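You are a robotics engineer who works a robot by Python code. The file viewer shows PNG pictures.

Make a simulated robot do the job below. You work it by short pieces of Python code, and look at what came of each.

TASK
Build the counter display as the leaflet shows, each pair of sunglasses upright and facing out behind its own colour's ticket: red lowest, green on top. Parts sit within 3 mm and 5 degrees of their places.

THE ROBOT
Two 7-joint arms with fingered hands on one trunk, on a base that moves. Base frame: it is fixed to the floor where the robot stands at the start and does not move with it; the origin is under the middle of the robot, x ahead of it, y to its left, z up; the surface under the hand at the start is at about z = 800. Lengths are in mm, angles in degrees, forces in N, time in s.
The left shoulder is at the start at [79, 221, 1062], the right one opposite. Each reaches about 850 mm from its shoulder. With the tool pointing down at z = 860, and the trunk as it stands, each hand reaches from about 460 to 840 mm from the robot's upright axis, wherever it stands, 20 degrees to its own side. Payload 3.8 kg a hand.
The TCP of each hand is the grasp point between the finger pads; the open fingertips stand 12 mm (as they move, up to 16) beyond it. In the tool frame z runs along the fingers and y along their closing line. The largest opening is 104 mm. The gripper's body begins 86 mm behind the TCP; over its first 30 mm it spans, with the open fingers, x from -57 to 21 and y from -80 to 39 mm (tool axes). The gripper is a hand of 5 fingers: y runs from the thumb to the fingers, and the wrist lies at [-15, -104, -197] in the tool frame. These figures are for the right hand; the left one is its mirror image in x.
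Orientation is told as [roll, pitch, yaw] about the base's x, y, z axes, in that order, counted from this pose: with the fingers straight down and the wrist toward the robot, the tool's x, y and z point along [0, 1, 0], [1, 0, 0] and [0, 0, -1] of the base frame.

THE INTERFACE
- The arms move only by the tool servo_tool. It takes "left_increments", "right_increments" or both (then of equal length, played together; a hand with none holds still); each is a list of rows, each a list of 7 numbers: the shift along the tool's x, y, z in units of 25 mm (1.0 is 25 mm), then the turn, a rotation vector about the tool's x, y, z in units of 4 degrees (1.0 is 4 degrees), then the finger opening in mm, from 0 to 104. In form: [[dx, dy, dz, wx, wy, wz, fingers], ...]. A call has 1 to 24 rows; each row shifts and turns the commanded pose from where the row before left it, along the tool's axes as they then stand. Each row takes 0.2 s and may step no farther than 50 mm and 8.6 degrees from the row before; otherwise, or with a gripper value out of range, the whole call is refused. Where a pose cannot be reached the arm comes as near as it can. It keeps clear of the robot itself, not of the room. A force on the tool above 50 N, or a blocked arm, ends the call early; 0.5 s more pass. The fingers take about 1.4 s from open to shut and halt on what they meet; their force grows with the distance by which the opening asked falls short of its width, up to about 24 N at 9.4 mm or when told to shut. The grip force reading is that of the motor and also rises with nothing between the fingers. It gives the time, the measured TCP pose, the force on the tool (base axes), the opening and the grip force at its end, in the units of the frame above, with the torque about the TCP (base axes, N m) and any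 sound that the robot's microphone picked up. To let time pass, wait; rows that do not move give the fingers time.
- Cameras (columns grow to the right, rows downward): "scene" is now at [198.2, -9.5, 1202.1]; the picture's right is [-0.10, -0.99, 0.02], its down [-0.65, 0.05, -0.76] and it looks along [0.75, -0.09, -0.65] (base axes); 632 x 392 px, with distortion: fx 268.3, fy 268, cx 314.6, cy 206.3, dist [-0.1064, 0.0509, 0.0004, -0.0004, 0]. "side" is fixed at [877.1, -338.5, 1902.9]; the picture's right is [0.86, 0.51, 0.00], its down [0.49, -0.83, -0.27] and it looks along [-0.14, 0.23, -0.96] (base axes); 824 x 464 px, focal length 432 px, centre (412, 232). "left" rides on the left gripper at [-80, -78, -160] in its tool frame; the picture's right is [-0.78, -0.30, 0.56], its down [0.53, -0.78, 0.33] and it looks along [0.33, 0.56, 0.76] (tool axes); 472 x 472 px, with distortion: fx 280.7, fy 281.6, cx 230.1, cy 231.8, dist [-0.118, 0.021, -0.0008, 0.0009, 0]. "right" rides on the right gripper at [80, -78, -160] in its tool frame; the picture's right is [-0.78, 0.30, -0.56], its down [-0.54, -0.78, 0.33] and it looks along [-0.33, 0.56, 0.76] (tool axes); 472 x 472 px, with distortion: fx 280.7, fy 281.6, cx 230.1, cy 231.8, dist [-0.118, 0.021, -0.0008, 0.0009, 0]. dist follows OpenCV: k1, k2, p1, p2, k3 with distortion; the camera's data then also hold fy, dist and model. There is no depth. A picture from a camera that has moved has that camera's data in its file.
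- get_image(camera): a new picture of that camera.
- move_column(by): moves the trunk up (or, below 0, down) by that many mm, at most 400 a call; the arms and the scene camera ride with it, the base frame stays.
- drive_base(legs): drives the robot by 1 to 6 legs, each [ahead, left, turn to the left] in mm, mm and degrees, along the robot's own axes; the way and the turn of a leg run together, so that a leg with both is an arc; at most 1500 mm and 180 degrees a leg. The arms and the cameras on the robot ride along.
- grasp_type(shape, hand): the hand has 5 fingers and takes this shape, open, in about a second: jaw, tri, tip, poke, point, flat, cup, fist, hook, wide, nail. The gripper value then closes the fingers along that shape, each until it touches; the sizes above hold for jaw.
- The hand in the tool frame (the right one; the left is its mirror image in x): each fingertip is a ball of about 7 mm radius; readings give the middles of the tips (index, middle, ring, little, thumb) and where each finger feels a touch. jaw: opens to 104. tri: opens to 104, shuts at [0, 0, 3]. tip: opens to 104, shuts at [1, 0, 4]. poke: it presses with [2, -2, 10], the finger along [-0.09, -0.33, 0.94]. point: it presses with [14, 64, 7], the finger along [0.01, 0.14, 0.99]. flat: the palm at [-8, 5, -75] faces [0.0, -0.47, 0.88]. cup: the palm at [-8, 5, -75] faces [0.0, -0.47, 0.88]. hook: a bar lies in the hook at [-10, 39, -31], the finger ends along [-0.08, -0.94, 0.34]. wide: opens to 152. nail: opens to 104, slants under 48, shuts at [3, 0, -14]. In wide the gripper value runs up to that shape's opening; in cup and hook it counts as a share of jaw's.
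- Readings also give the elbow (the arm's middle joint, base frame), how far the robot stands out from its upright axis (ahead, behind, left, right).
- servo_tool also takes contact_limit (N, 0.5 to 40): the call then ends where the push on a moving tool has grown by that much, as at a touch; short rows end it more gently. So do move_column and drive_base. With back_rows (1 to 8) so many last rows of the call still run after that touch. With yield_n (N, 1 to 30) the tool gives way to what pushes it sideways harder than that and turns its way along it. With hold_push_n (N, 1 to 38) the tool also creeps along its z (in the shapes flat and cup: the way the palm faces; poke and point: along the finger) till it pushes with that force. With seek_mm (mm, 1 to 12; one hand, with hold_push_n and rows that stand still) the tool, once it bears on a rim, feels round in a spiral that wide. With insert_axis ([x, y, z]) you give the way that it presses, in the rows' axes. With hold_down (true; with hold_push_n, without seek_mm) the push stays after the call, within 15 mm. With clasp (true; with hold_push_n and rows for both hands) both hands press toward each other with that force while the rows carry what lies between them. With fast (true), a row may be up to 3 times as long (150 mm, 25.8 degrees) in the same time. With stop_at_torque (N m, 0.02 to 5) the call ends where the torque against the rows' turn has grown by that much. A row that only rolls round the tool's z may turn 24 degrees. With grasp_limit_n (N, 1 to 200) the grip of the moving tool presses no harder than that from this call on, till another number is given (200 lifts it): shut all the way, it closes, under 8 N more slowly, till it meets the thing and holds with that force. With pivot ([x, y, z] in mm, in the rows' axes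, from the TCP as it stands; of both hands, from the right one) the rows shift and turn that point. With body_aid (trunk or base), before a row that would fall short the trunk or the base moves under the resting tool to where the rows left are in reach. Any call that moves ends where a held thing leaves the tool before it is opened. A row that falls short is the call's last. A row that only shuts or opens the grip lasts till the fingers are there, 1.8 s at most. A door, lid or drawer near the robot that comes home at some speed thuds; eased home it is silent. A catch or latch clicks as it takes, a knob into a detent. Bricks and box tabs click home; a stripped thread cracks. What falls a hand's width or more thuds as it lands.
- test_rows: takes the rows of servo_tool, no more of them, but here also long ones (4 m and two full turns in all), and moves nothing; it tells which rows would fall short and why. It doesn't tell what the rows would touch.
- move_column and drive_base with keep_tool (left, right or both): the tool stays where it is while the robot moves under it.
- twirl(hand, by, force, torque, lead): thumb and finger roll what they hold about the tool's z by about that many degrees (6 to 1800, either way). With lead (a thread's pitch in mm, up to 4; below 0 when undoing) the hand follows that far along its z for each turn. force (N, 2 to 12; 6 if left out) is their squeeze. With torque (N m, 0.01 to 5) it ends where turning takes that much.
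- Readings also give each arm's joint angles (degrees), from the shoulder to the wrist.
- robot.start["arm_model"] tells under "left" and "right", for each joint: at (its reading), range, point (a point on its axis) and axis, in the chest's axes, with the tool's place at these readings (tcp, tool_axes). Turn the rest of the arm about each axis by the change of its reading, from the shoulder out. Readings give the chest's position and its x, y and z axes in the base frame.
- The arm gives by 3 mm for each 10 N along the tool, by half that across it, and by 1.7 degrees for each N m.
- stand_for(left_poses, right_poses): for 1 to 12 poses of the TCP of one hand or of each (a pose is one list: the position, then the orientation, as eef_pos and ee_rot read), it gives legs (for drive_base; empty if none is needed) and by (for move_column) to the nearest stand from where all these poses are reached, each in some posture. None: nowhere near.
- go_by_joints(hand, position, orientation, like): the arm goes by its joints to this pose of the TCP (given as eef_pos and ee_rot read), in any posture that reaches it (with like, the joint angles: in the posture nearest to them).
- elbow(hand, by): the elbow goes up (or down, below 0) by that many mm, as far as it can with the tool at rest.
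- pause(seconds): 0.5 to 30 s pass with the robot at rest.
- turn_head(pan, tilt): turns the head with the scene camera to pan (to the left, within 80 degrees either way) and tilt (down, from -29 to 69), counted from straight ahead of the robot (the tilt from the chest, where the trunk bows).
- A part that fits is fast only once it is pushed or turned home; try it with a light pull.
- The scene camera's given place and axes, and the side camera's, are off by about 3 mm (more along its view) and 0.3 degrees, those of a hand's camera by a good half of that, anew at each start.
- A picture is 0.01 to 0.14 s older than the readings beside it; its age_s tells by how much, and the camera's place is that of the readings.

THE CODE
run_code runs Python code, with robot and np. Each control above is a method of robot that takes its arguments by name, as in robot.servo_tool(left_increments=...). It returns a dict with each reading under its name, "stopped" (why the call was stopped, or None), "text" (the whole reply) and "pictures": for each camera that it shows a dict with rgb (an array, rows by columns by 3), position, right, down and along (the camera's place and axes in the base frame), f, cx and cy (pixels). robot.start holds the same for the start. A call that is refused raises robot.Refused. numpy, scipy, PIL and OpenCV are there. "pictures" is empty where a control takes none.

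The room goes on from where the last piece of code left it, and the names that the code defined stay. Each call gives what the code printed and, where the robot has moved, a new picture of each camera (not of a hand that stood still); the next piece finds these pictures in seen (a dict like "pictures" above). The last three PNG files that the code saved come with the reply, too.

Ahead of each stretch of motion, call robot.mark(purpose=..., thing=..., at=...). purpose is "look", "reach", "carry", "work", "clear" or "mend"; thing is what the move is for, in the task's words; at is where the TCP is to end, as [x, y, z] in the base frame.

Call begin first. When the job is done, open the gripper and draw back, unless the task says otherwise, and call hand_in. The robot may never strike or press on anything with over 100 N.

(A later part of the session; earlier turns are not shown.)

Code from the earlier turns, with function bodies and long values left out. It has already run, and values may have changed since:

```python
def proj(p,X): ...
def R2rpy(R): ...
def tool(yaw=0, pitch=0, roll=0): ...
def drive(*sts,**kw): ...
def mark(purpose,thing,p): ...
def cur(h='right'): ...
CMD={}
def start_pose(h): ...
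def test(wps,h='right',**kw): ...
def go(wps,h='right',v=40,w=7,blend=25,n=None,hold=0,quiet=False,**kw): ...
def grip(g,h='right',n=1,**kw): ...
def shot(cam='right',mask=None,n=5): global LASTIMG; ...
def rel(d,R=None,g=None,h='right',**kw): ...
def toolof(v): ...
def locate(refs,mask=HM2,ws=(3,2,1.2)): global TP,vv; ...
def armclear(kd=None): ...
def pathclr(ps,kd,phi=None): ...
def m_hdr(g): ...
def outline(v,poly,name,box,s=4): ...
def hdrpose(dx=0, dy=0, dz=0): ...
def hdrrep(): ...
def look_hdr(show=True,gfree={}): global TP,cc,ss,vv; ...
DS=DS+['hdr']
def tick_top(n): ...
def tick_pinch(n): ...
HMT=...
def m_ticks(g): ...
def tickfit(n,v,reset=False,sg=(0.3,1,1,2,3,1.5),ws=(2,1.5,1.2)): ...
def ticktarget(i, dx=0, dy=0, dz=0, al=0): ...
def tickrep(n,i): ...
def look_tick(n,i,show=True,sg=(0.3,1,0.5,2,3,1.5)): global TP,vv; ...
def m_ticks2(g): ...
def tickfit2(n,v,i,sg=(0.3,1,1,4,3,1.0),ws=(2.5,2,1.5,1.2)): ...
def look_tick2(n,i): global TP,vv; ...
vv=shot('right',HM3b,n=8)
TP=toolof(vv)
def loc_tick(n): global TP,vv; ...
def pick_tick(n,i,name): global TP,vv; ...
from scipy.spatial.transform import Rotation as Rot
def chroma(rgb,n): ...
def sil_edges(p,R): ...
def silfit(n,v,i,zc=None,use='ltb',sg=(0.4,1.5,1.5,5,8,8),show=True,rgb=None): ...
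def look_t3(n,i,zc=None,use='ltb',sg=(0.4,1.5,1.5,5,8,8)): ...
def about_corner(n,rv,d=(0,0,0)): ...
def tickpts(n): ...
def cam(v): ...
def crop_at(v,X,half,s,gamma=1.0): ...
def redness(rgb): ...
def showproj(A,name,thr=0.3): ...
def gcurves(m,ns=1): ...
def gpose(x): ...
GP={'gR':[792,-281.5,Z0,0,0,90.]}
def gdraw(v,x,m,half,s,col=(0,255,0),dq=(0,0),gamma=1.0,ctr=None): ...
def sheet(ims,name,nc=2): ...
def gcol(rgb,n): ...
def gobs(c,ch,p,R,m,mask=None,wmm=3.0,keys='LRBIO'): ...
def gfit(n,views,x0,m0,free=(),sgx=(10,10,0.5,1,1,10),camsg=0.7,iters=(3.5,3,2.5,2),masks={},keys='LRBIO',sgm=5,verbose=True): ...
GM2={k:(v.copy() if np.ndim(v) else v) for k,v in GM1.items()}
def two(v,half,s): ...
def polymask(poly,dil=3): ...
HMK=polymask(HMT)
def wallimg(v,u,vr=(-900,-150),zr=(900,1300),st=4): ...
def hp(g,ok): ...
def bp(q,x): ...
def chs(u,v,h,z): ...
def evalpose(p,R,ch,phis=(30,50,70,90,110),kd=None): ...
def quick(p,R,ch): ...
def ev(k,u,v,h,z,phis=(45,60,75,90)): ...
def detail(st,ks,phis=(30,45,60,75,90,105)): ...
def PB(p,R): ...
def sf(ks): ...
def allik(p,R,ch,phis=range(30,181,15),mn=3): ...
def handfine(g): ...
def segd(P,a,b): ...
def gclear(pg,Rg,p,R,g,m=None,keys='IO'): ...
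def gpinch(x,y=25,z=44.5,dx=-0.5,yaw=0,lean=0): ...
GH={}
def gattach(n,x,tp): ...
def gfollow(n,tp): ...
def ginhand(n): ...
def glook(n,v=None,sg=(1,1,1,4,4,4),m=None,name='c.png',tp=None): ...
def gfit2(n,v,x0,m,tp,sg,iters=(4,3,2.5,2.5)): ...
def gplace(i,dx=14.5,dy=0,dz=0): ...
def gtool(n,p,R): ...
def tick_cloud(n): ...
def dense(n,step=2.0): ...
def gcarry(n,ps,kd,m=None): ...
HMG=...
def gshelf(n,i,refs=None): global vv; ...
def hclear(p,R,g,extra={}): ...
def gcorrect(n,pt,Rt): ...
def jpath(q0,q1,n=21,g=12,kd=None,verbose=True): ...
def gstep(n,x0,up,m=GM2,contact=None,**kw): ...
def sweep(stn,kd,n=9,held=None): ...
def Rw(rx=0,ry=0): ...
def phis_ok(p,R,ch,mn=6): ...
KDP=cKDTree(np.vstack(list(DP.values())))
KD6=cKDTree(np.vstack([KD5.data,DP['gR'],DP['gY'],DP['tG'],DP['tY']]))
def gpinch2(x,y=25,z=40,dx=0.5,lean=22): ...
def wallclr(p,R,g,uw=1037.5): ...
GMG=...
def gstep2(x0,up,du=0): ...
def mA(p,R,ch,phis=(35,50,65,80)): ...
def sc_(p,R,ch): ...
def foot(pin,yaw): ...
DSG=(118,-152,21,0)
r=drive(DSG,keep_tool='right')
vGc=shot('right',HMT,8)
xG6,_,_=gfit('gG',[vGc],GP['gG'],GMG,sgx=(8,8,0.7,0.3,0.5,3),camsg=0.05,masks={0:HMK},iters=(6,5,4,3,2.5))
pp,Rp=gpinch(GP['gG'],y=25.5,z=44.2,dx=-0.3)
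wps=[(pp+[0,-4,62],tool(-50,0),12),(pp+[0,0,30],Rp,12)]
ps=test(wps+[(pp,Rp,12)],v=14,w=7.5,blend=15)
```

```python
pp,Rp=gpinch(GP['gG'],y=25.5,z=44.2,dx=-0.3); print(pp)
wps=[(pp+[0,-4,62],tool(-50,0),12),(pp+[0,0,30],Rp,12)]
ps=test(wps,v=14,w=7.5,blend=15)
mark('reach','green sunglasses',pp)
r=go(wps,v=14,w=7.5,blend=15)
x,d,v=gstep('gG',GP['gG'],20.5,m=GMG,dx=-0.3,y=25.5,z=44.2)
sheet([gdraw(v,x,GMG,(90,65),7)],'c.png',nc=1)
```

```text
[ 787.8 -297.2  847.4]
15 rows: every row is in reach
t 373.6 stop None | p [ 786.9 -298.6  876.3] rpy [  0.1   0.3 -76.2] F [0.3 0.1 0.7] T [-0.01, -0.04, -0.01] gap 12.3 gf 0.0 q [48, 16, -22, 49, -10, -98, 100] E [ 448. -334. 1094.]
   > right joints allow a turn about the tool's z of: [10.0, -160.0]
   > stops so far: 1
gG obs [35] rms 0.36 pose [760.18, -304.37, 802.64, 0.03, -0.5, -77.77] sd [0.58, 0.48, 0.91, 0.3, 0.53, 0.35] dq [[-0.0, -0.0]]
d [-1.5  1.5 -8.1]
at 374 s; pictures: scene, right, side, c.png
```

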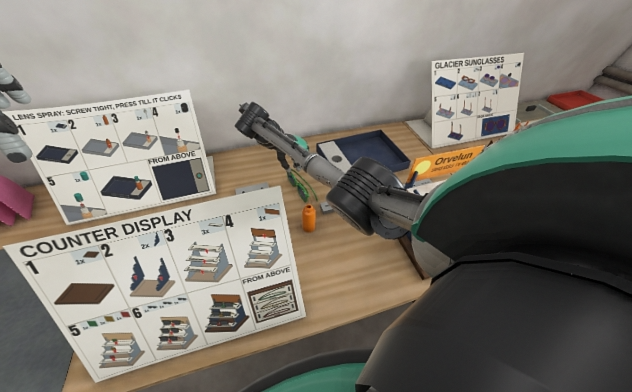

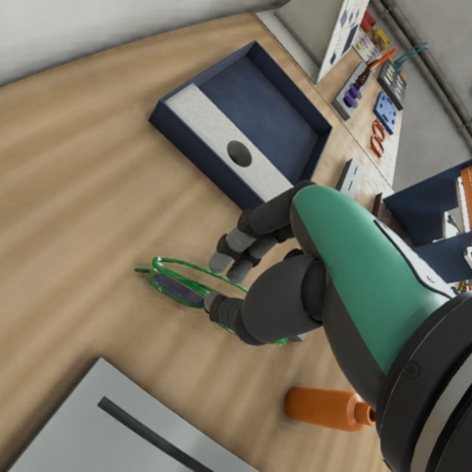

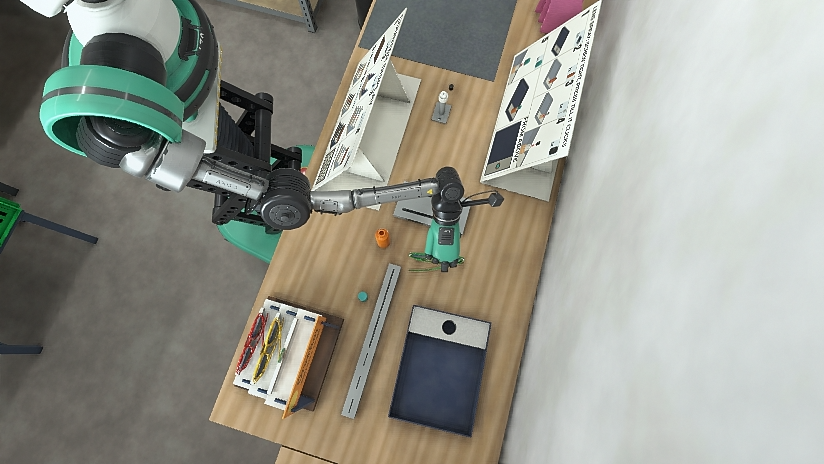

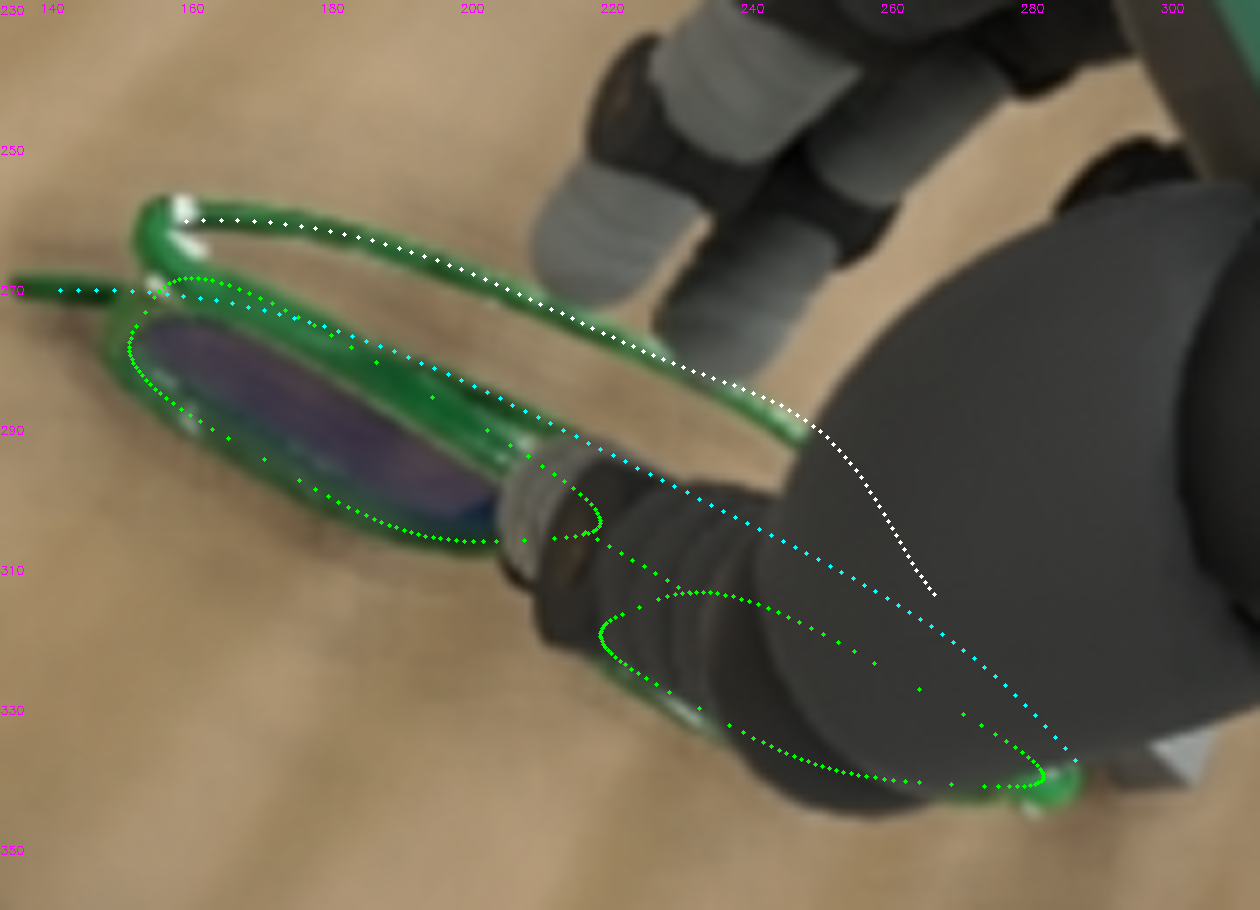

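```python
print(GMG); print(GM2)
x2,_,dq=gfit('gG',[v],x,GMG,sgx=(10,10,1,.5,.5,3),camsg=0.05,masks={0:HMK},iters=(5,4,3,2.5,2))
x3,m3,dq=gfit('gG',[v],x,GM2,sgx=(10,10,1,.5,.5,3),camsg=0.05,masks={0:HMK},iters=(5,4,3,2.5,2))
sheet([gdraw(v,x2,GMG,(90,65),5),gdraw(v,x3,GM2,(90,65),5)],'c.png',nc=2)
sv=shot('side',None,4) if False else None
```

```text
{'yc': np.float64(36.344755071671344), 'zc': np.float64(22.2805444867119), 'a': np.float64(27.262648109129778), 'b': np.float64(23.757569710339393), 'n': np.float64(3.785809301548787), 'tl': np.float64(-0.0006873961805666349), 'wr': np.float64(0.133065772619098), 'tp': np.float64(0.15032249285288754), 'zb': np.float64(35.09001503118466), 'hy': 68.0, 'hx': np.float64(4.682369689027179), 'hz': np.float64(40.339951700966054), 'ix': array([12.4, 14.1, 14.1, 14. , 11.8,  4.4]), 'iz': array([35.6, 31. , 26.2, 21.1, 14.4,  1.4]), 'iy': 70.0, 'ox': array([17. , 23.5, 29.2, 34.6, 34.5, 32.8]), 'oz': array([36.3, 31.8, 26.6, 22.8, 13. ,  1. ]), 'oy': -68.0}
{'yc': np.float64(36.212825203826426), 'zc': np.float64(23.691071710504826), 'a': np.float64(26.70422432050442), 'b': np.float64(23.992184488925876), 'n': np.float64(3.056033229871846), 'tl': np.float64(-0.0006873961805666349), 'wr': np.float64(0.133065772619098), 'tp': np.float64(0.09030780759918511), 'zb': np.float64(35.09001503118466), 'hy': 68.0, 'hx': np.float64(4.576259900845843), 'hz': np.float64(40.42548964116704), 'ix': array([11.9, 14.1, 14.5, 14.6, 11.3,  4.8]), 'iz': array([35.7, 31. , 27.5, 20.8, 15. ,  1.6]), 'iy': 70.0, 'ox': array([17. , 23.9, 29.8, 33.8, 35.1, 33.9]), 'oz': array([36.3, 31.6, 26. , 21.2, 13.5,  0.7]), 'oy': -68.0}
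gG obs [33] rms 0.3 pose [760.58, -304.3, 802.4, -0.06, -1.02, -77.96] sd [0.54, 0.46, 0.93, 0.5, 0.51, 0.4] dq [[0.0, -0.0]]
gG obs [35] rms 0.32 pose [760.65, -303.73, 802.39, -0.13, -0.53, -78.14] sd [0.63, 0.47, 0.87, 0.53, 0.4, 0.39] dq [[-0.0, 0.0]]
at 374 s; pictures: c.png
```

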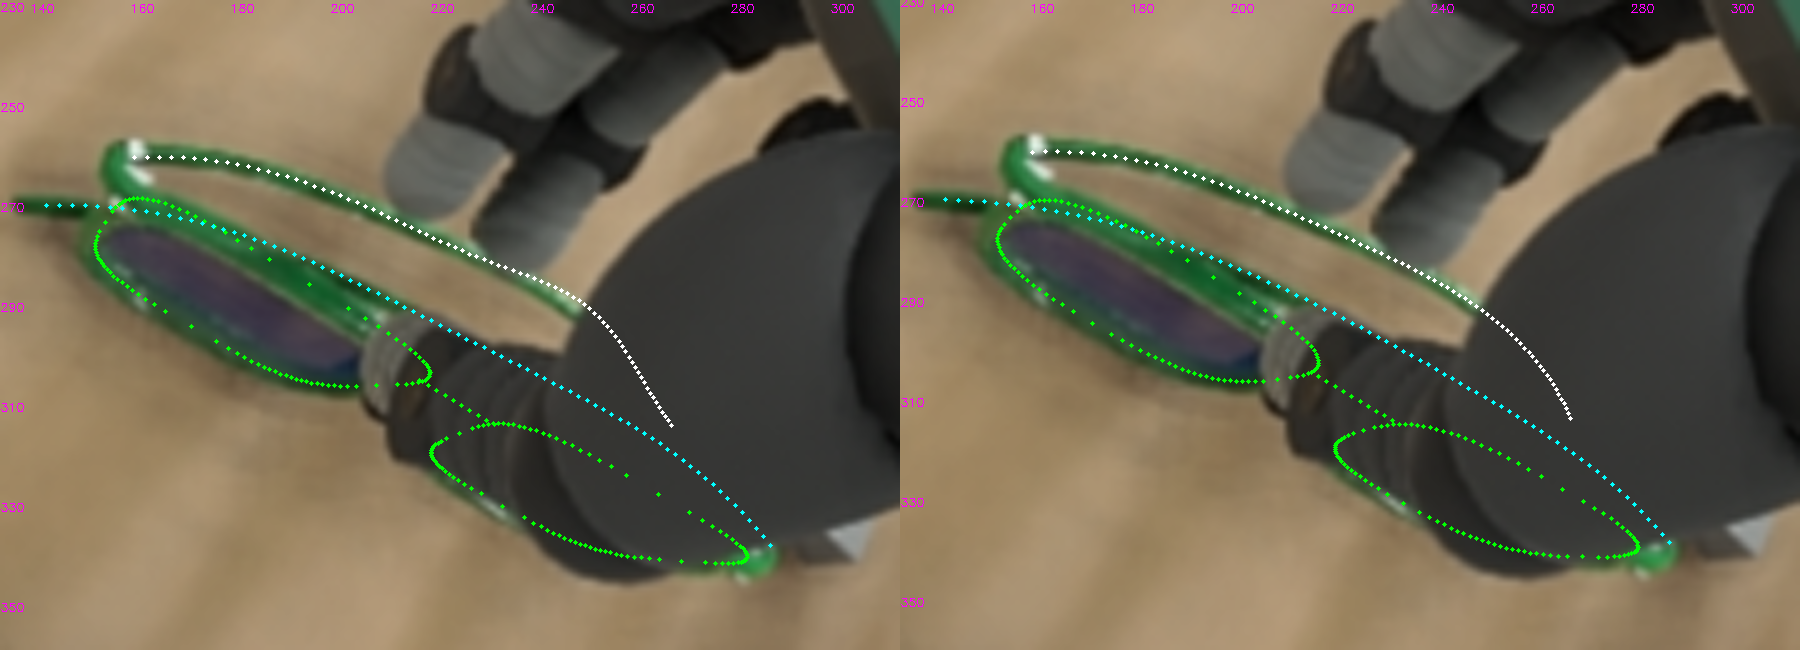

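```python
x=x2.copy(); x[:2]=[760.5,-304.1]; x[2]=802.8; x[3:5]=0; x[5]=-78
pp,Rp=gpinch(x,y=25.5,z=44.2,dx=-0.3)
tp=toolof(v); d=pp+[0,0,20.5]-tp[0]; print(d.round(1), tp[0].round(1))
p0,R0=start_pose('right')
r=go([(p0+d,Rp@tp[1].T@R0,12)],v=8,w=4)
x,d,v=gstep('gG',x,0,m=GMG,dx=-0.3,y=25.5,z=44.2)
sheet([gdraw(v,x,GMG,(90,65),7)],'c.png',nc=1)
```

```text
[-1.2  1.7 -7.9] [ 786.6 -300.2  875.4]
t 374.3 stop None | p [ 786.8 -296.4  868.6] rpy [  0.3  -0.5 -78. ] F [ 0.3 -0.1  0. ] T [-0.0, -0.02, -0.01] gap 12.3 gf 0.2 q [49, 14, -23, 46, -10, -97, 102] E [ 450. -325. 1099.]
   > right joints allow a turn about the tool's z of: [10.0, -160.0]
   > stops so far: 1
gG obs [23] rms 0.44 pose [760.96, -304.3, 802.57, -0.02, -0.28, -77.88] sd [0.63, 0.44, 0.74, 0.3, 0.41, 0.42] dq [[-0.0, -0.0]]
d [ -0.7  -1.2 -22.3]
at 374 s; pictures: scene, right, side, c.png
```

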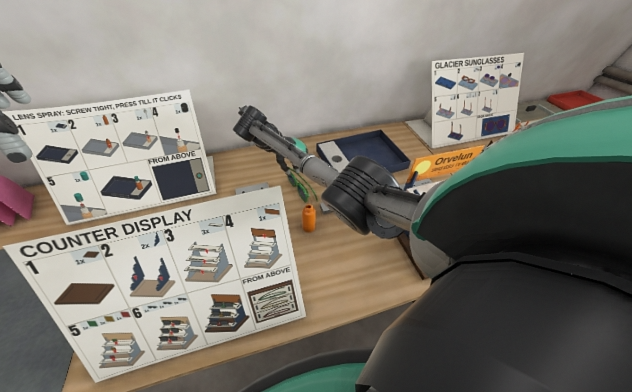

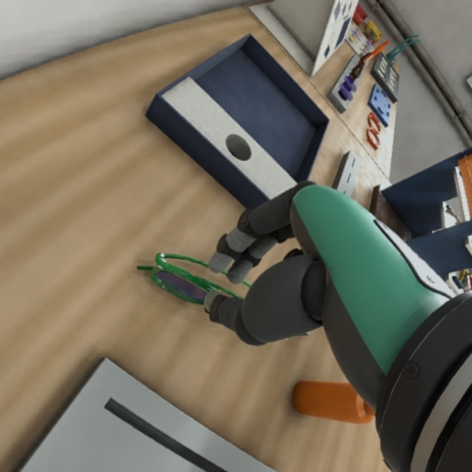

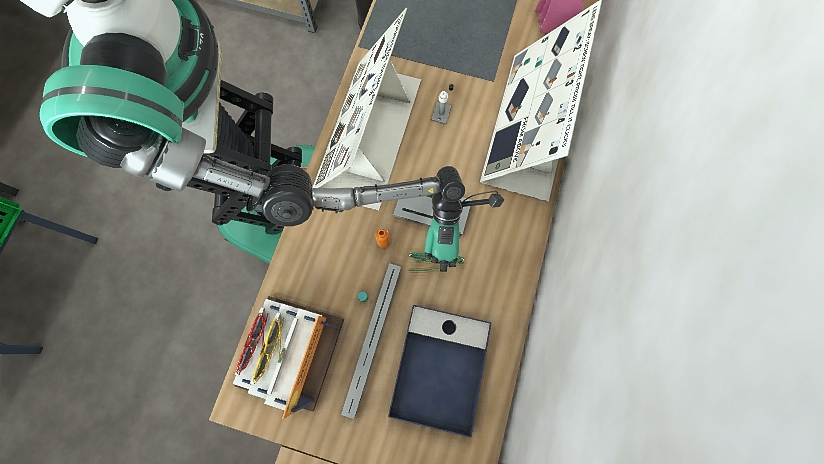

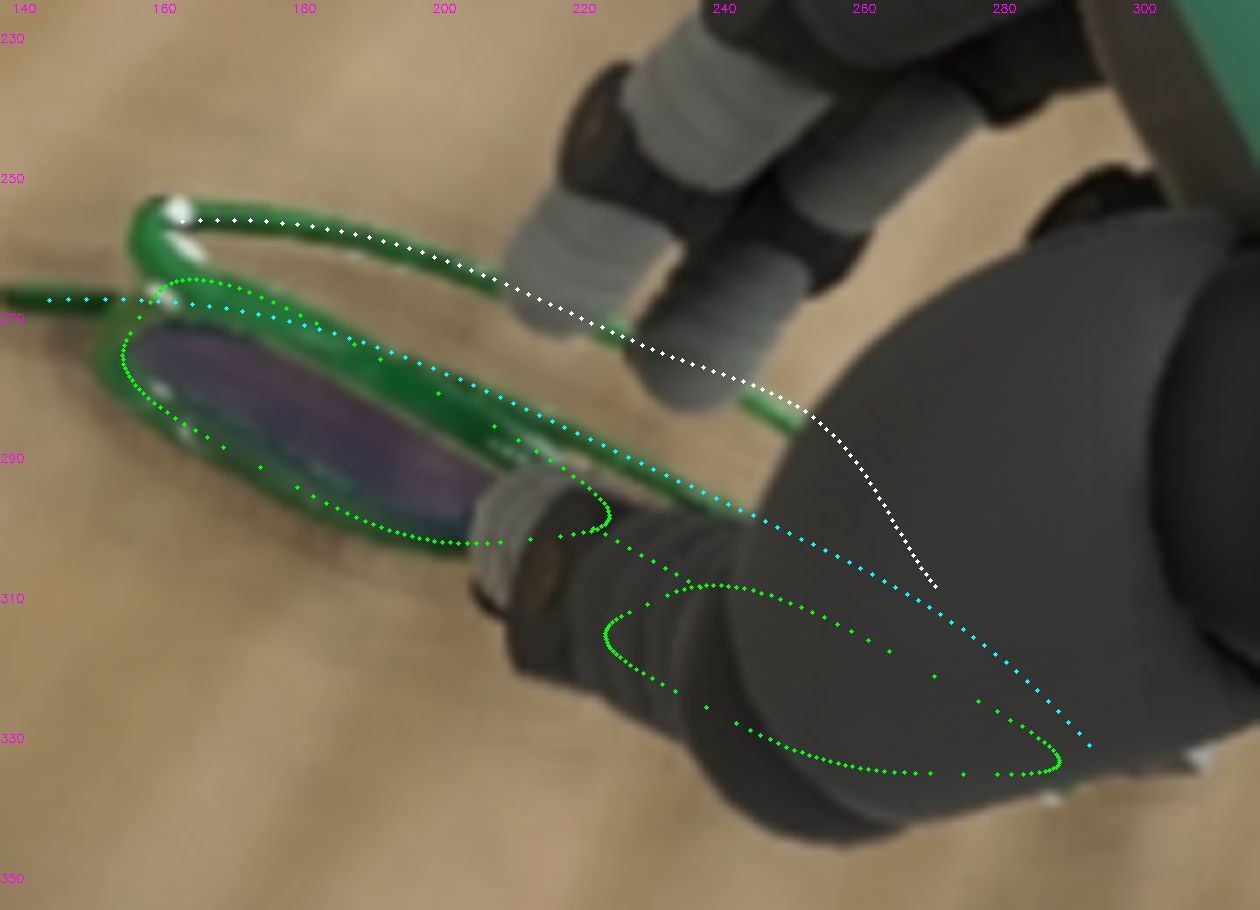

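```python
d[:2]*=0.75
r=rel(d,v=6,contact_limit=3)
x,d,v=gstep('gG',x,0,m=GMG,dx=-0.3,y=25.5,z=44.2)
tp=toolof(v); pg,Rg=gpose(x); print('tool in glasses',(Rg.T@(tp[0]-pg)).round(1))
sheet([gdraw(v,x,GMG,(90,65),7)],'c.png',nc=1)
```

```text
t 376.2 stop None | p [ 787.1 -297.5  847.1] rpy [  0.3  -0.5 -78. ] F [ 0.1  0.5 -0.5] T [0.01, -0.01, 0.01] gap 12.3 gf 0.0 q [50, 13, -23, 41, -11, -93, 104] E [ 450. -322. 1101.]
   > right joints allow a turn about the tool's z of: [10.0, -160.0]
   > stops so far: 1
gG obs [16] rms 0.29 pose [761.44, -303.86, 802.42, -0.04, -0.38, -77.56] sd [0.53, 0.48, 0.71, 0.3, 0.3, 0.5] dq [[-0.0, -0.0]]
d [ 0.2 -0.5  0.5]
tool in glasses [-0.5 25.4 43.7]
at 376 s; pictures: scene, right, side, c.png
```

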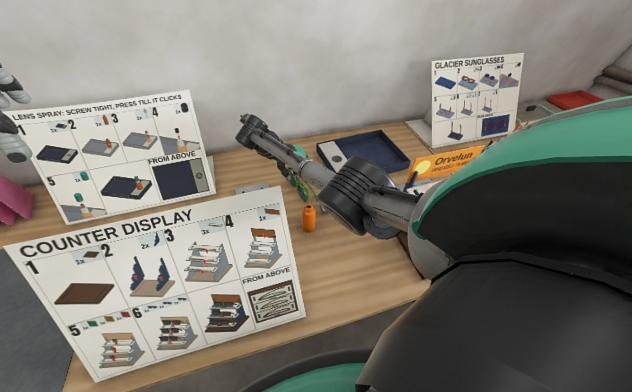

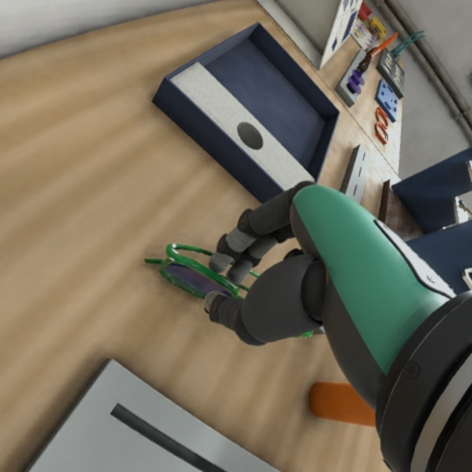

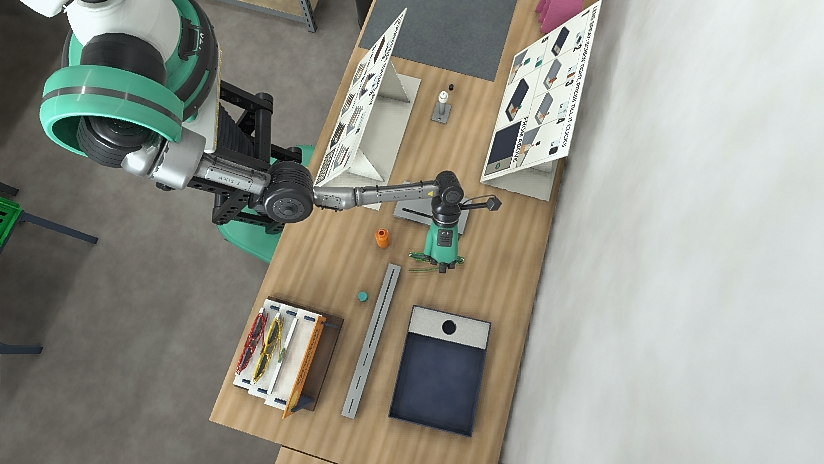

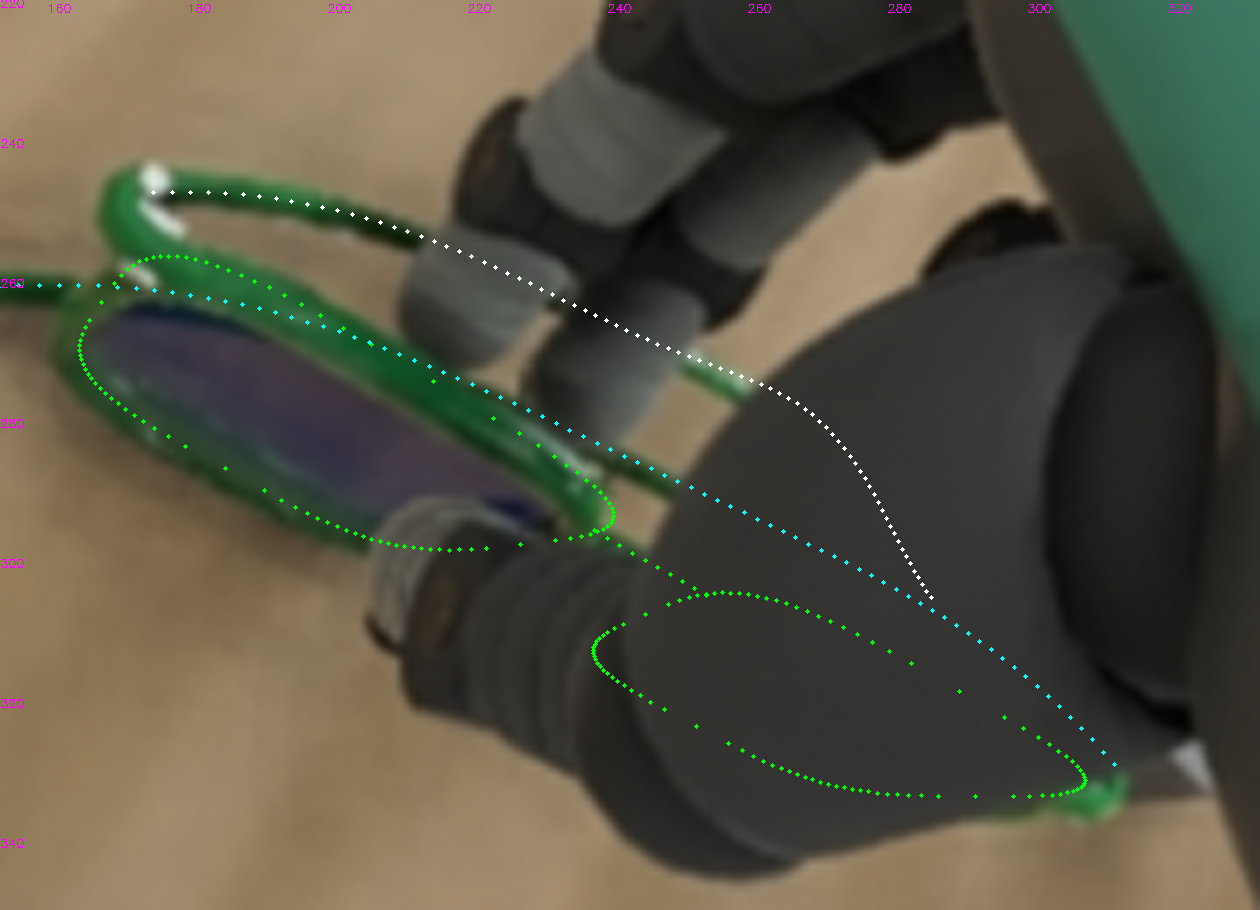

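```python
r=grip(0,n=3,grasp_limit_n=8)
gattach('gG',x,toolof(v))
x,v=glook('gG',m=GMG,name='b.png')
pt,Rt=gplace(2); print(pt)
mark('carry','green sunglasses',pt+[0,25,45])
r=rel([0,0,30],v=10)
x,v=glook('gG',m=GMG)
```

```text
t 377.9 stop None | p [ 787.1 -297.4  847. ] rpy [  0.3  -0.5 -78. ] F [-0.3 -0.1 -0.3] T [0.03, -0.04, -0.01] gap 0.0 gf 8.0 q [50, 13, -23, 41, -11, -93, 103] E [ 450. -322. 1101.]
   > right_mean force: [0.06, -0.13, 0.06]
   > right_touch: [[8.8, 2.1, 1.8], [-9.4, 1.0, 3.2], -, -, [-0.2, -2.0, 2.9]]
   > right joints allow a turn about the tool's z of: [10.0, -160.0]
   > stops so far: 1
   tips [[9.4, 6.4, 3.5], [-7.6, 5.5, 3.4], [-24.3, -6.6, -62.9], [-35.6, -7.4, -67.0], [-0.3, -7.8, 2.2]]
gG obs 15 ILO rms 0.25 pose [762.1, -305.1, 802.0, 0.1, -2.9, -77.3] sd [0.6, 0.9, 1.0, 1.7, 0.6, 0.9]
('tool in glasses', [-0.0, 25.2, 44.0], 'rot', [0.0, -2.6, 0.6])
[ 520.9 -629.1  949.8]
t 379.3 stop None | p [ 786.1 -296.3  876.7] rpy [  0.3  -0.3 -78. ] F [ 0.6  0.1 -0.3] T [0.0, -0.02, 0.02] gap 0.0 gf 7.7 q [49, 15, -22, 48, -11, -98, 101] E [ 447. -329. 1099.]
   > right_touch: [[8.6, 2.0, 2.2], [-9.3, 2.4, 3.1], -, -, [0.3, -1.8, 2.1]]
   > right joints allow a turn about the tool's z of: [10.0, -160.0]
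   > stops so far: 1
gG obs 17 ILO rms 0.31 pose [763.3, -303.9, 832.3, 1.0, -3.2, -78.6] sd [0.6, 1.1, 1.0, 2.2, 0.7, 0.9]
('tool in glasses', [0.1, 23.8, 44.3], 'rot', [0.7, -2.9, -0.6])
at 379 s; pictures: scene, right, side, b.png, c.png
```

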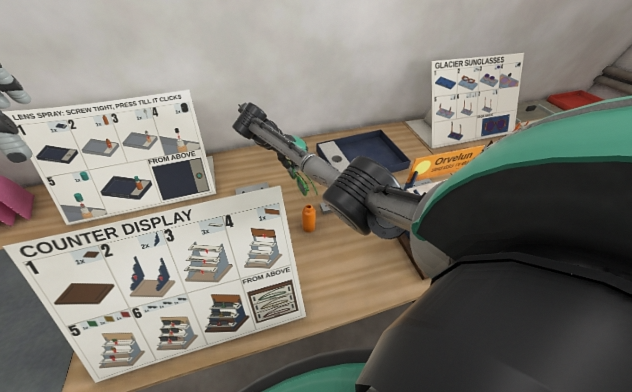

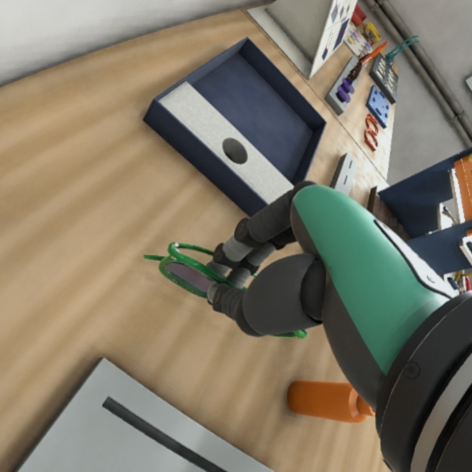

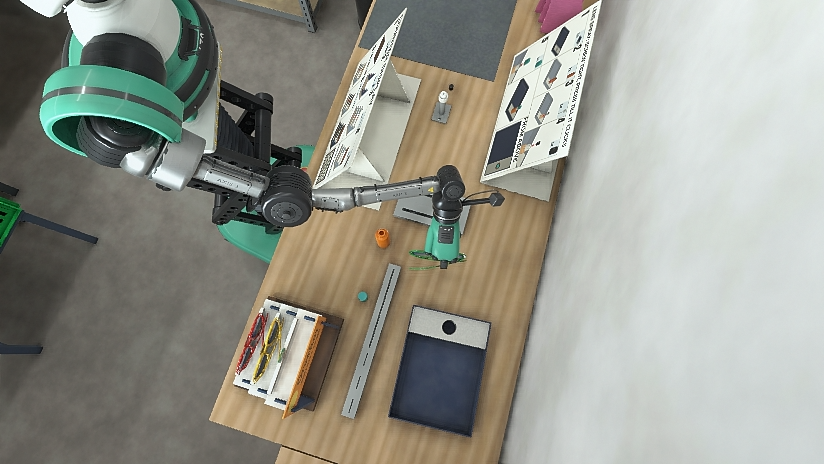

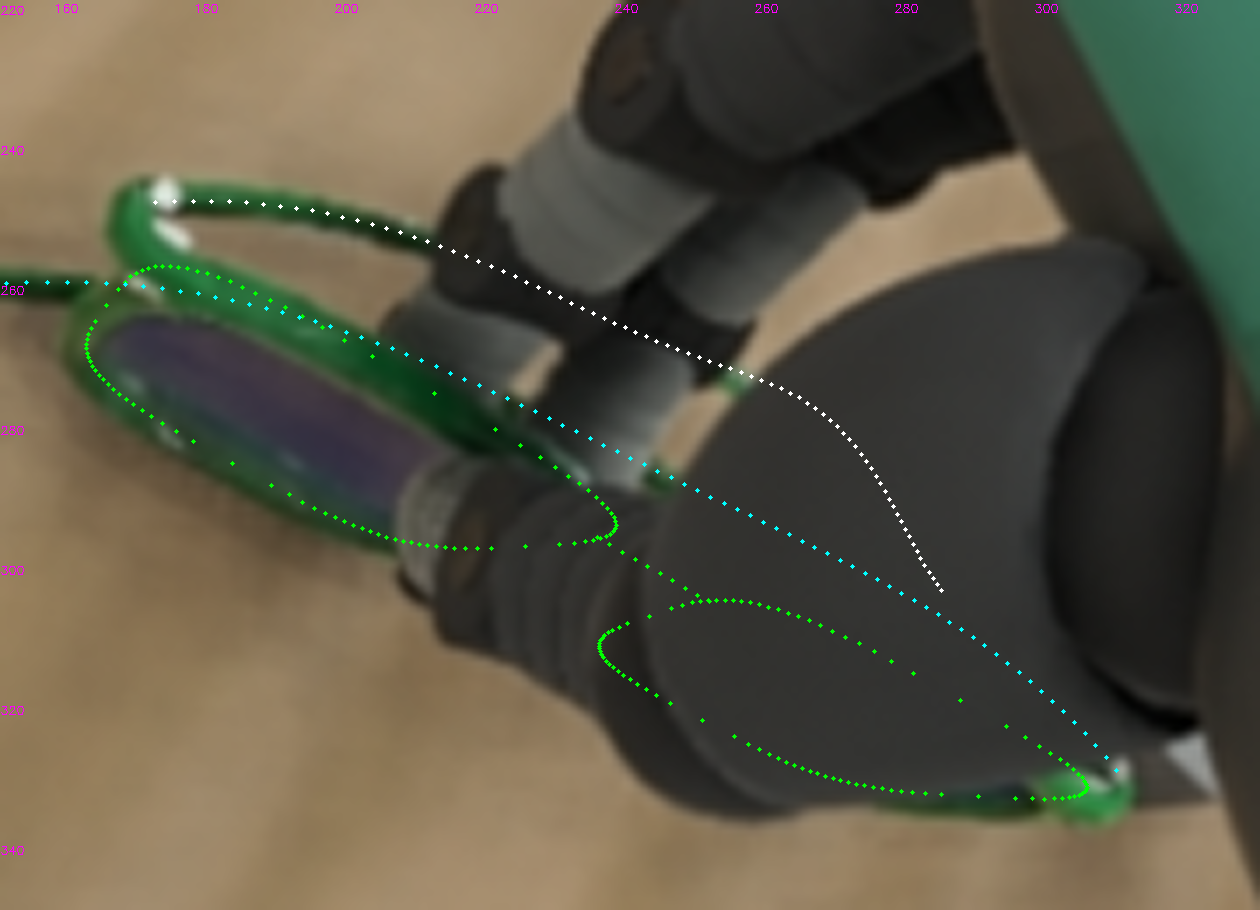

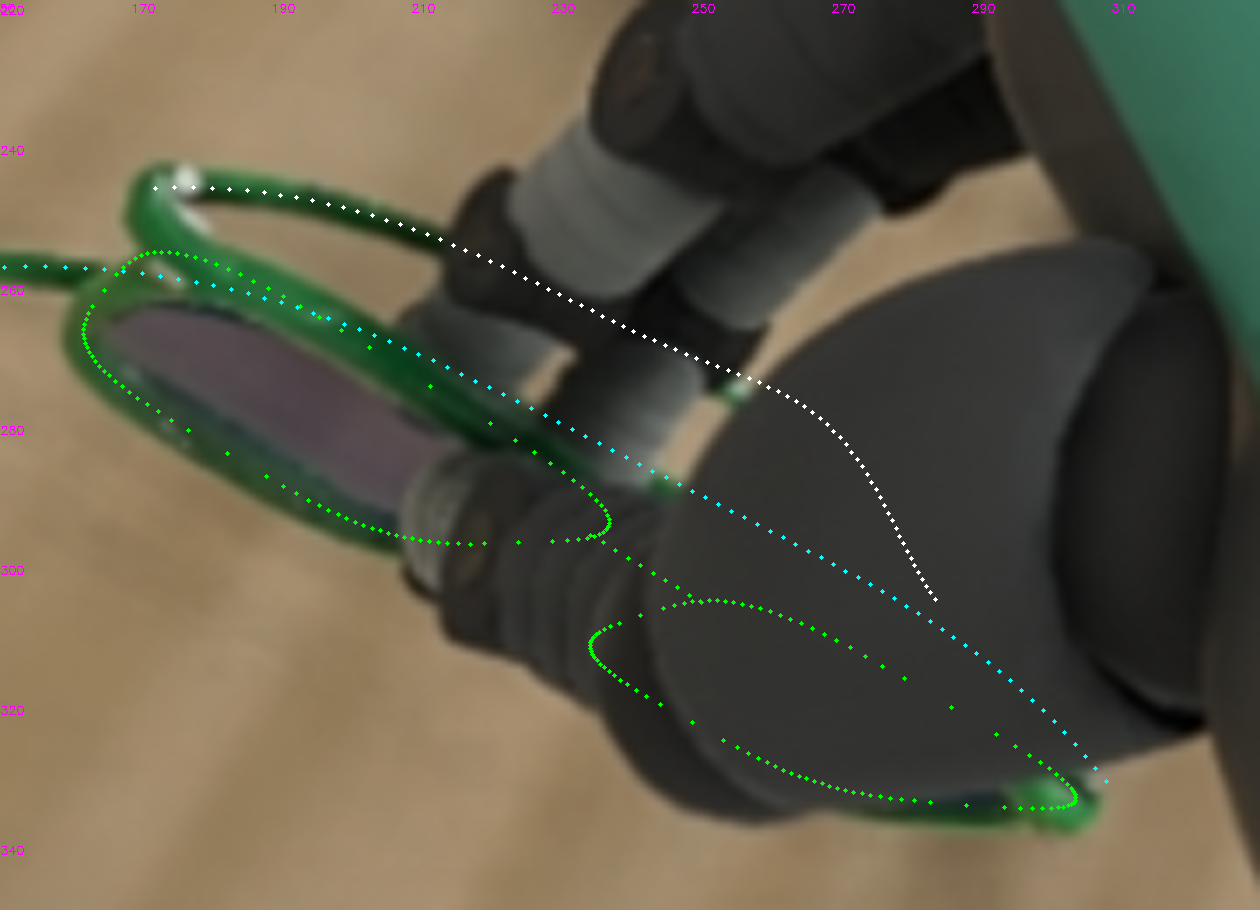

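```python
x,v=glook('gG',m=GMG,sg=(1,1,1,8,4,4))
x,v=glook('gG',v=v,m=GMG,sg=(0.7,0.7,0.7,8,4,4))
p0,R0=start_pose('right')
pt,Rt=gplace(2,dx=12.5,dz=62)
Rt2=Rt@Rot.from_euler('xyz',[3,-3,0],degrees=True).as_matrix()
ph,Rh=gtool('gG',pt,Rt2); print(ph.round(1),Rot.from_matrix(Rh@tool(0,0).T).as_euler('xyz',degrees=True).round(1))
print(hclear(ph,Rh,0))
for dz in (30,12,0):
    pt_,_=gplace(2,dx=14,dz=dz); a,b=gtool('gG',pt_,Rt2); print(dz,a.round(1),hclear(a,b,0),hclear(a,b,10))
wps=[(p0+[-5,-8,90],R0,0),([710,-420,1092],tool(-48,0),0),([600,-585,1126],tool(-12,0),0),([515,-606,1112],Rh,0),(ph,Rh,0)]
ps=test(wps,v=30,w=7,blend=25)
gcarry('gG',ps,KD6,GMG); gcarry('gG',ps,KDP,GMG); pathclr(ps,KD6)
```

```text
gG obs 18 ILO rms 0.26 pose [763.0, -303.9, 832.6, -0.5, -3.7, -79.1] sd [0.6, 1.0, 1.0, 2.0, 0.6, 0.8]
('tool in glasses', [0.3, 23.0, 44.5], 'rot', [-0.7, -3.4, -1.1])
gG obs 18 ILO rms 0.25 pose [762.9, -303.9, 832.7, -0.8, -3.9, -79.2] sd [0.4, 0.7, 0.7, 1.4, 0.5, 0.7]
('tool in glasses', [0.4, 22.8, 44.6], 'rot', [-1.1, -3.5, -1.2])
[ 516.4 -609.  1057.6] [4.2 0.3 2. ]
{}
30 [ 518.  -608.9 1025.6] {'hdr': 18.2} {'hdr': 15.7}
12 [ 518.1 -608.9 1007.6] {'hdr': 8.5, 'tG': 20.7} {'hdr': 5.0, 'tG': 21.2}
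0 [ 518.1 -608.9  995.6] {'hdr': 9.1, 'tG': 9.1} {'hdr': 6.0, 'tG': 9.9}
23 rows: every row is in reach
glasses clearance [75, 76, 80, 88, 100, 119, 138, 119, 102, 91, 73, 61, 55, 50, 47, 46, 45, 40, 37, 32, 18, 16, 16]
glasses clearance [221, 219, 215, 206, 182, 159, 138, 119, 102, 91, 73, 61, 55, 50, 47, 46, 45, 40, 37, 32, 18, 16, 16]
hand,arm,margin [(116, 66, 15), (133, 79, 11), (149, 94, 7), (164, 126, 8), (168, 131, 7), (168, 132, 6), (173, 139, 6), (177, 153, 7), (168, 169, 8), (161, 187, 10), (148, 163, 6), (135, 175, 10), (127, 191, 14), (122, 211, 12), (120, 232, 22), (119, 251, 22), (118, 264, 17), (111, 274, 13), (106, 283, 10), (102, 288, 8), (81, 272, 9), (63, 258, 10), (55, 251, 11)]
at 379 s; pictures: scene, side, c.png
```

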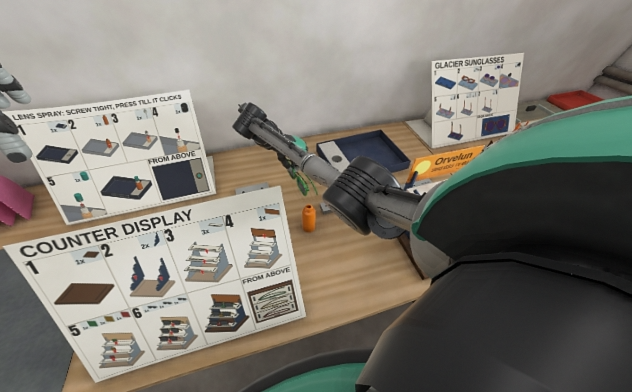

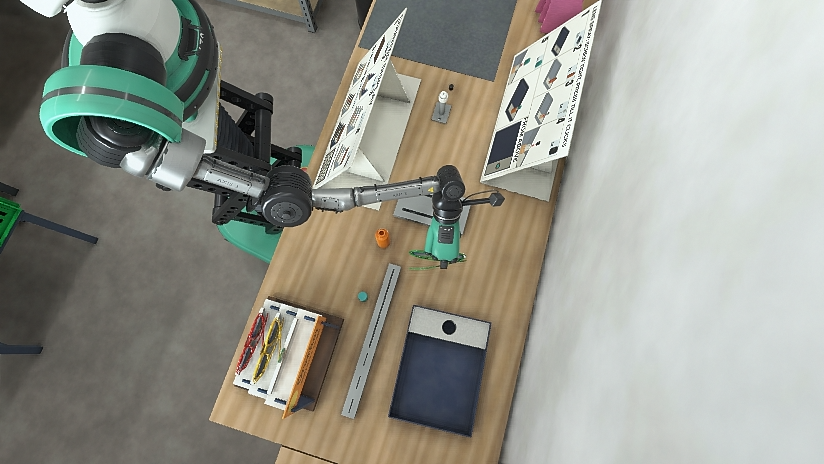

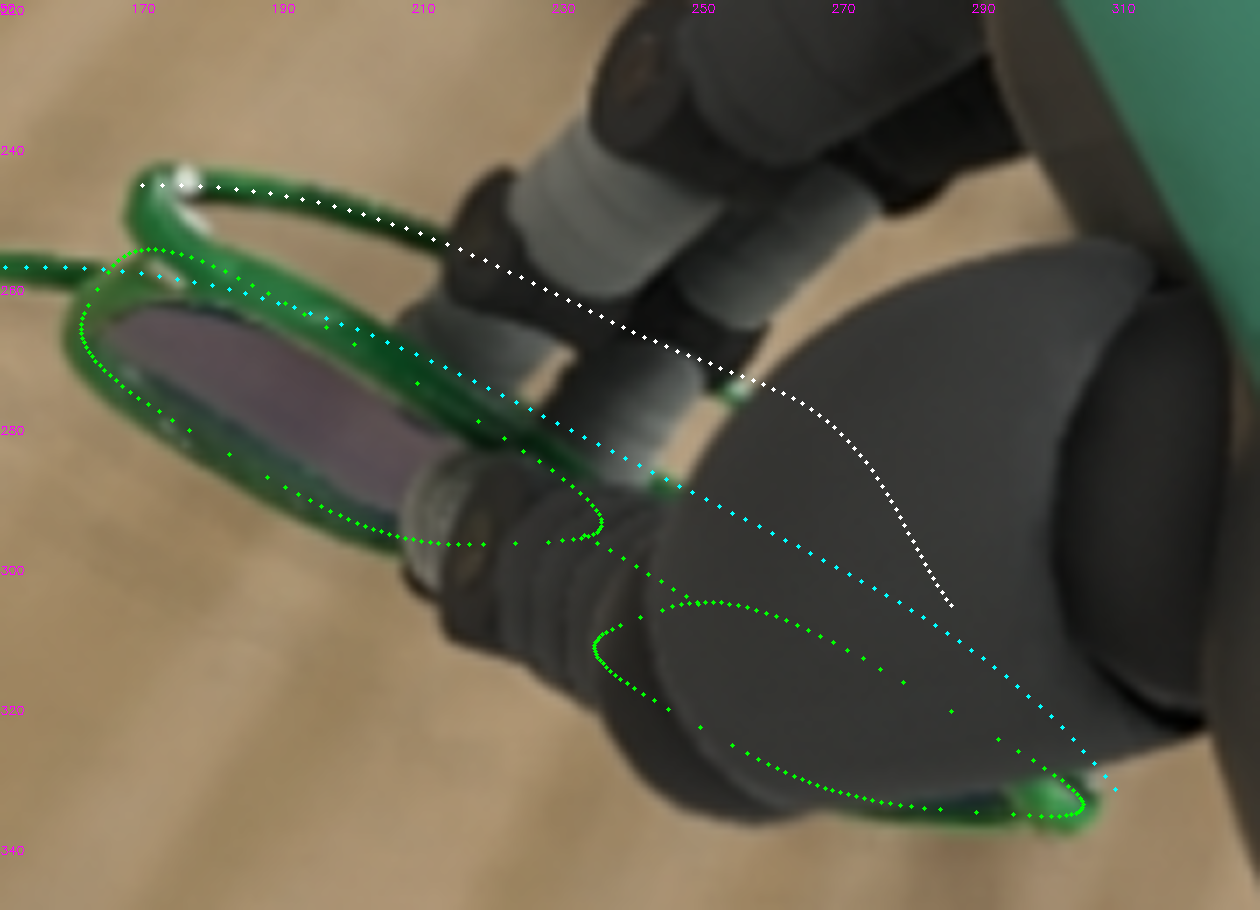

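```python
tp=toolof(v); c=cam(v)
def setin(n,t,e):
    Rgt=(tool(0,0).T@Rot.from_euler('xyz',e,degrees=True).as_matrix()); GH[n]=(-Rgt@np.array(t,float),Rgt)
for roll in (0,3,6,9):
    setin('gG',[0,25.2,44],[roll,-2.6,0.6]); a,b=GH['gG']
    X=np.array([[4.7,68,40.3],[4.7,-68,40.3],[0,63.5,22],[4.4,70,1.4]])
    print(roll,proj(c,(X@b.T+a)@tp[1].T+tp[0]).round(1).tolist(),ginhand('gG'))
```

```text
0 [[172.7, 247.5], [310.2, 328.5], [165.7, 262.6], [151.4, 259.1]] ('tool in glasses', [-0.0, 25.2, 44.0], 'rot', [0.0, -2.6, 0.6])
3 [[173.8, 246.6], [305.6, 328.6], [165.4, 261.2], [150.0, 257.0]] ('tool in glasses', [0.0, 25.2, 44.0], 'rot', [3.0, -2.6, 0.6])
6 [[175.1, 245.7], [301.0, 328.5], [165.2, 259.9], [148.7, 254.9]] ('tool in glasses', [-0.0, 25.2, 44.0], 'rot', [6.0, -2.6, 0.6])
9 [[176.6, 244.9], [296.3, 328.4], [165.2, 258.6], [147.5, 252.9]] ('tool in glasses', [-0.0, 25.2, 44.0], 'rot', [9.0, -2.6, 0.6])
at 379 s; pictures: none, as the robot has not moved
```

```python
setin('gG',[0,25,44],[3.5,-2.8,0.3])
p0,R0=start_pose('right')
pt,Rt=gplace(2,dx=12.0,dz=62)
Rt2=Rt@Rot.from_euler('xyz',[1,-3.3,0],degrees=True).as_matrix()
ph,Rh=gtool('gG',pt,Rt2); print(ph.round(1),Rot.from_matrix(Rh@tool(0,0).T).as_euler('xyz',degrees=True).round(1))
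wps=[(p0+[-5,-8,90],R0,0),([710,-420,1092],tool(-48,0),0),([600,-582,1126],tool(-12,0),0),([512,-603,1112],Rh,0),(ph,Rh,0)]
ps=test(wps,v=28,w=7,blend=25)
gcarry('gG',ps,KD6,GMG); pathclr(ps,KD6)
if len(ps)>24:
    print('long')
```

```text
[ 515.3 -605.2 1056.2] [-2.4 -0.7  0.1]
24 rows: every row is in reach
glasses clearance [73, 75, 79, 86, 96, 113, 134, 126, 110, 97, 80, 64, 57, 51, 46, 44, 43, 40, 39, 37, 34, 20, 17, 16]
hand,arm,margin [(116, 66, 15), (132, 78, 11), (148, 92, 8), (162, 124, 8), (168, 132, 7), (167, 131, 6), (171, 137, 6), (179, 148, 7), (170, 163, 8), (164, 179, 9), (154, 158, 5), (141, 169, 8), (131, 182, 12), (124, 200, 16), (121, 220, 7), (119, 241, 22), (119, 256, 21), (116, 268, 16), (110, 277, 12), (108, 287, 10), (103, 291, 8), (81, 274, 9), (65, 261, 10), (57, 254, 11)]
at 379 s; pictures: scene, side
```

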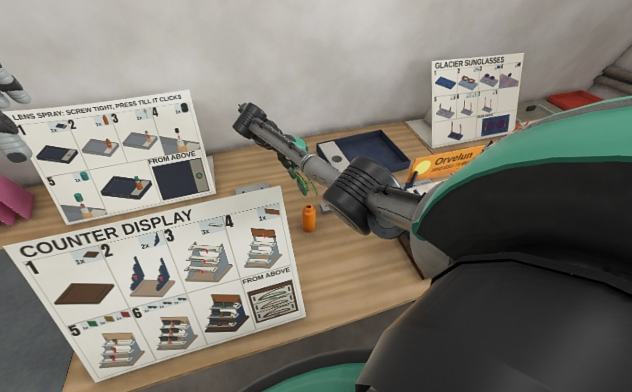

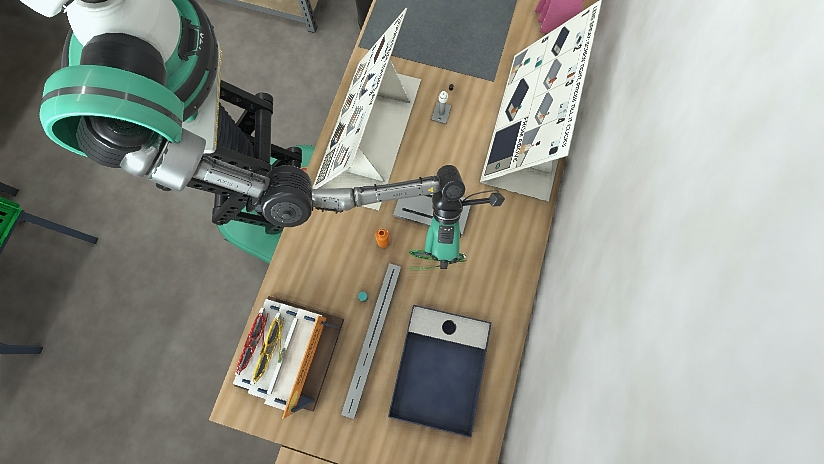

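```python
r=go(wps,v=28,w=7,blend=25)
locate(DS,HMG)
x=gfollow('gG',TP); pg,Rg=gpose(x); pt,Rt=gplace(2)
print('vs place',(Rt.T@(pg-pt)).round(1),Rot.from_matrix(Rt.T@Rg).as_euler('xyz',degrees=True).round(1))
sheet([gdraw(vv,x,GMG,(90,65),7)],'b.png',nc=1)
```

```text
t 384.4 stop None | p [ 515.5 -607.8 1052.6] rpy [-2.2 -0.6 -0.1] F [-0.9 -0.2 -0.8] T [0.01, 0.01, 0.0] gap 1.4 gf 8.1 q [-16, 22, 72, 127, 49, -101, -18] E [ 199. -508. 1024.]
   > right_touch: [[7.4, 1.9, 2.2], [-8.1, 0.9, 3.3], -, -, [-0.5, -2.6, 2.4]]
   > right joints allow a turn about the tool's z of: [260.0, -130.0]
   > stops so far: 1
tool [ 515.1 -609.2 1052.7] [-2.2 -0.7  0. ] e [0.01, 0.06, 0.01, -0.03, 0.08, 0.09]
vs place [-2.8 -3.9 58.4] [ 1.2 -3.3 -0. ]
at 384 s; pictures: scene, right, side, b.png
```

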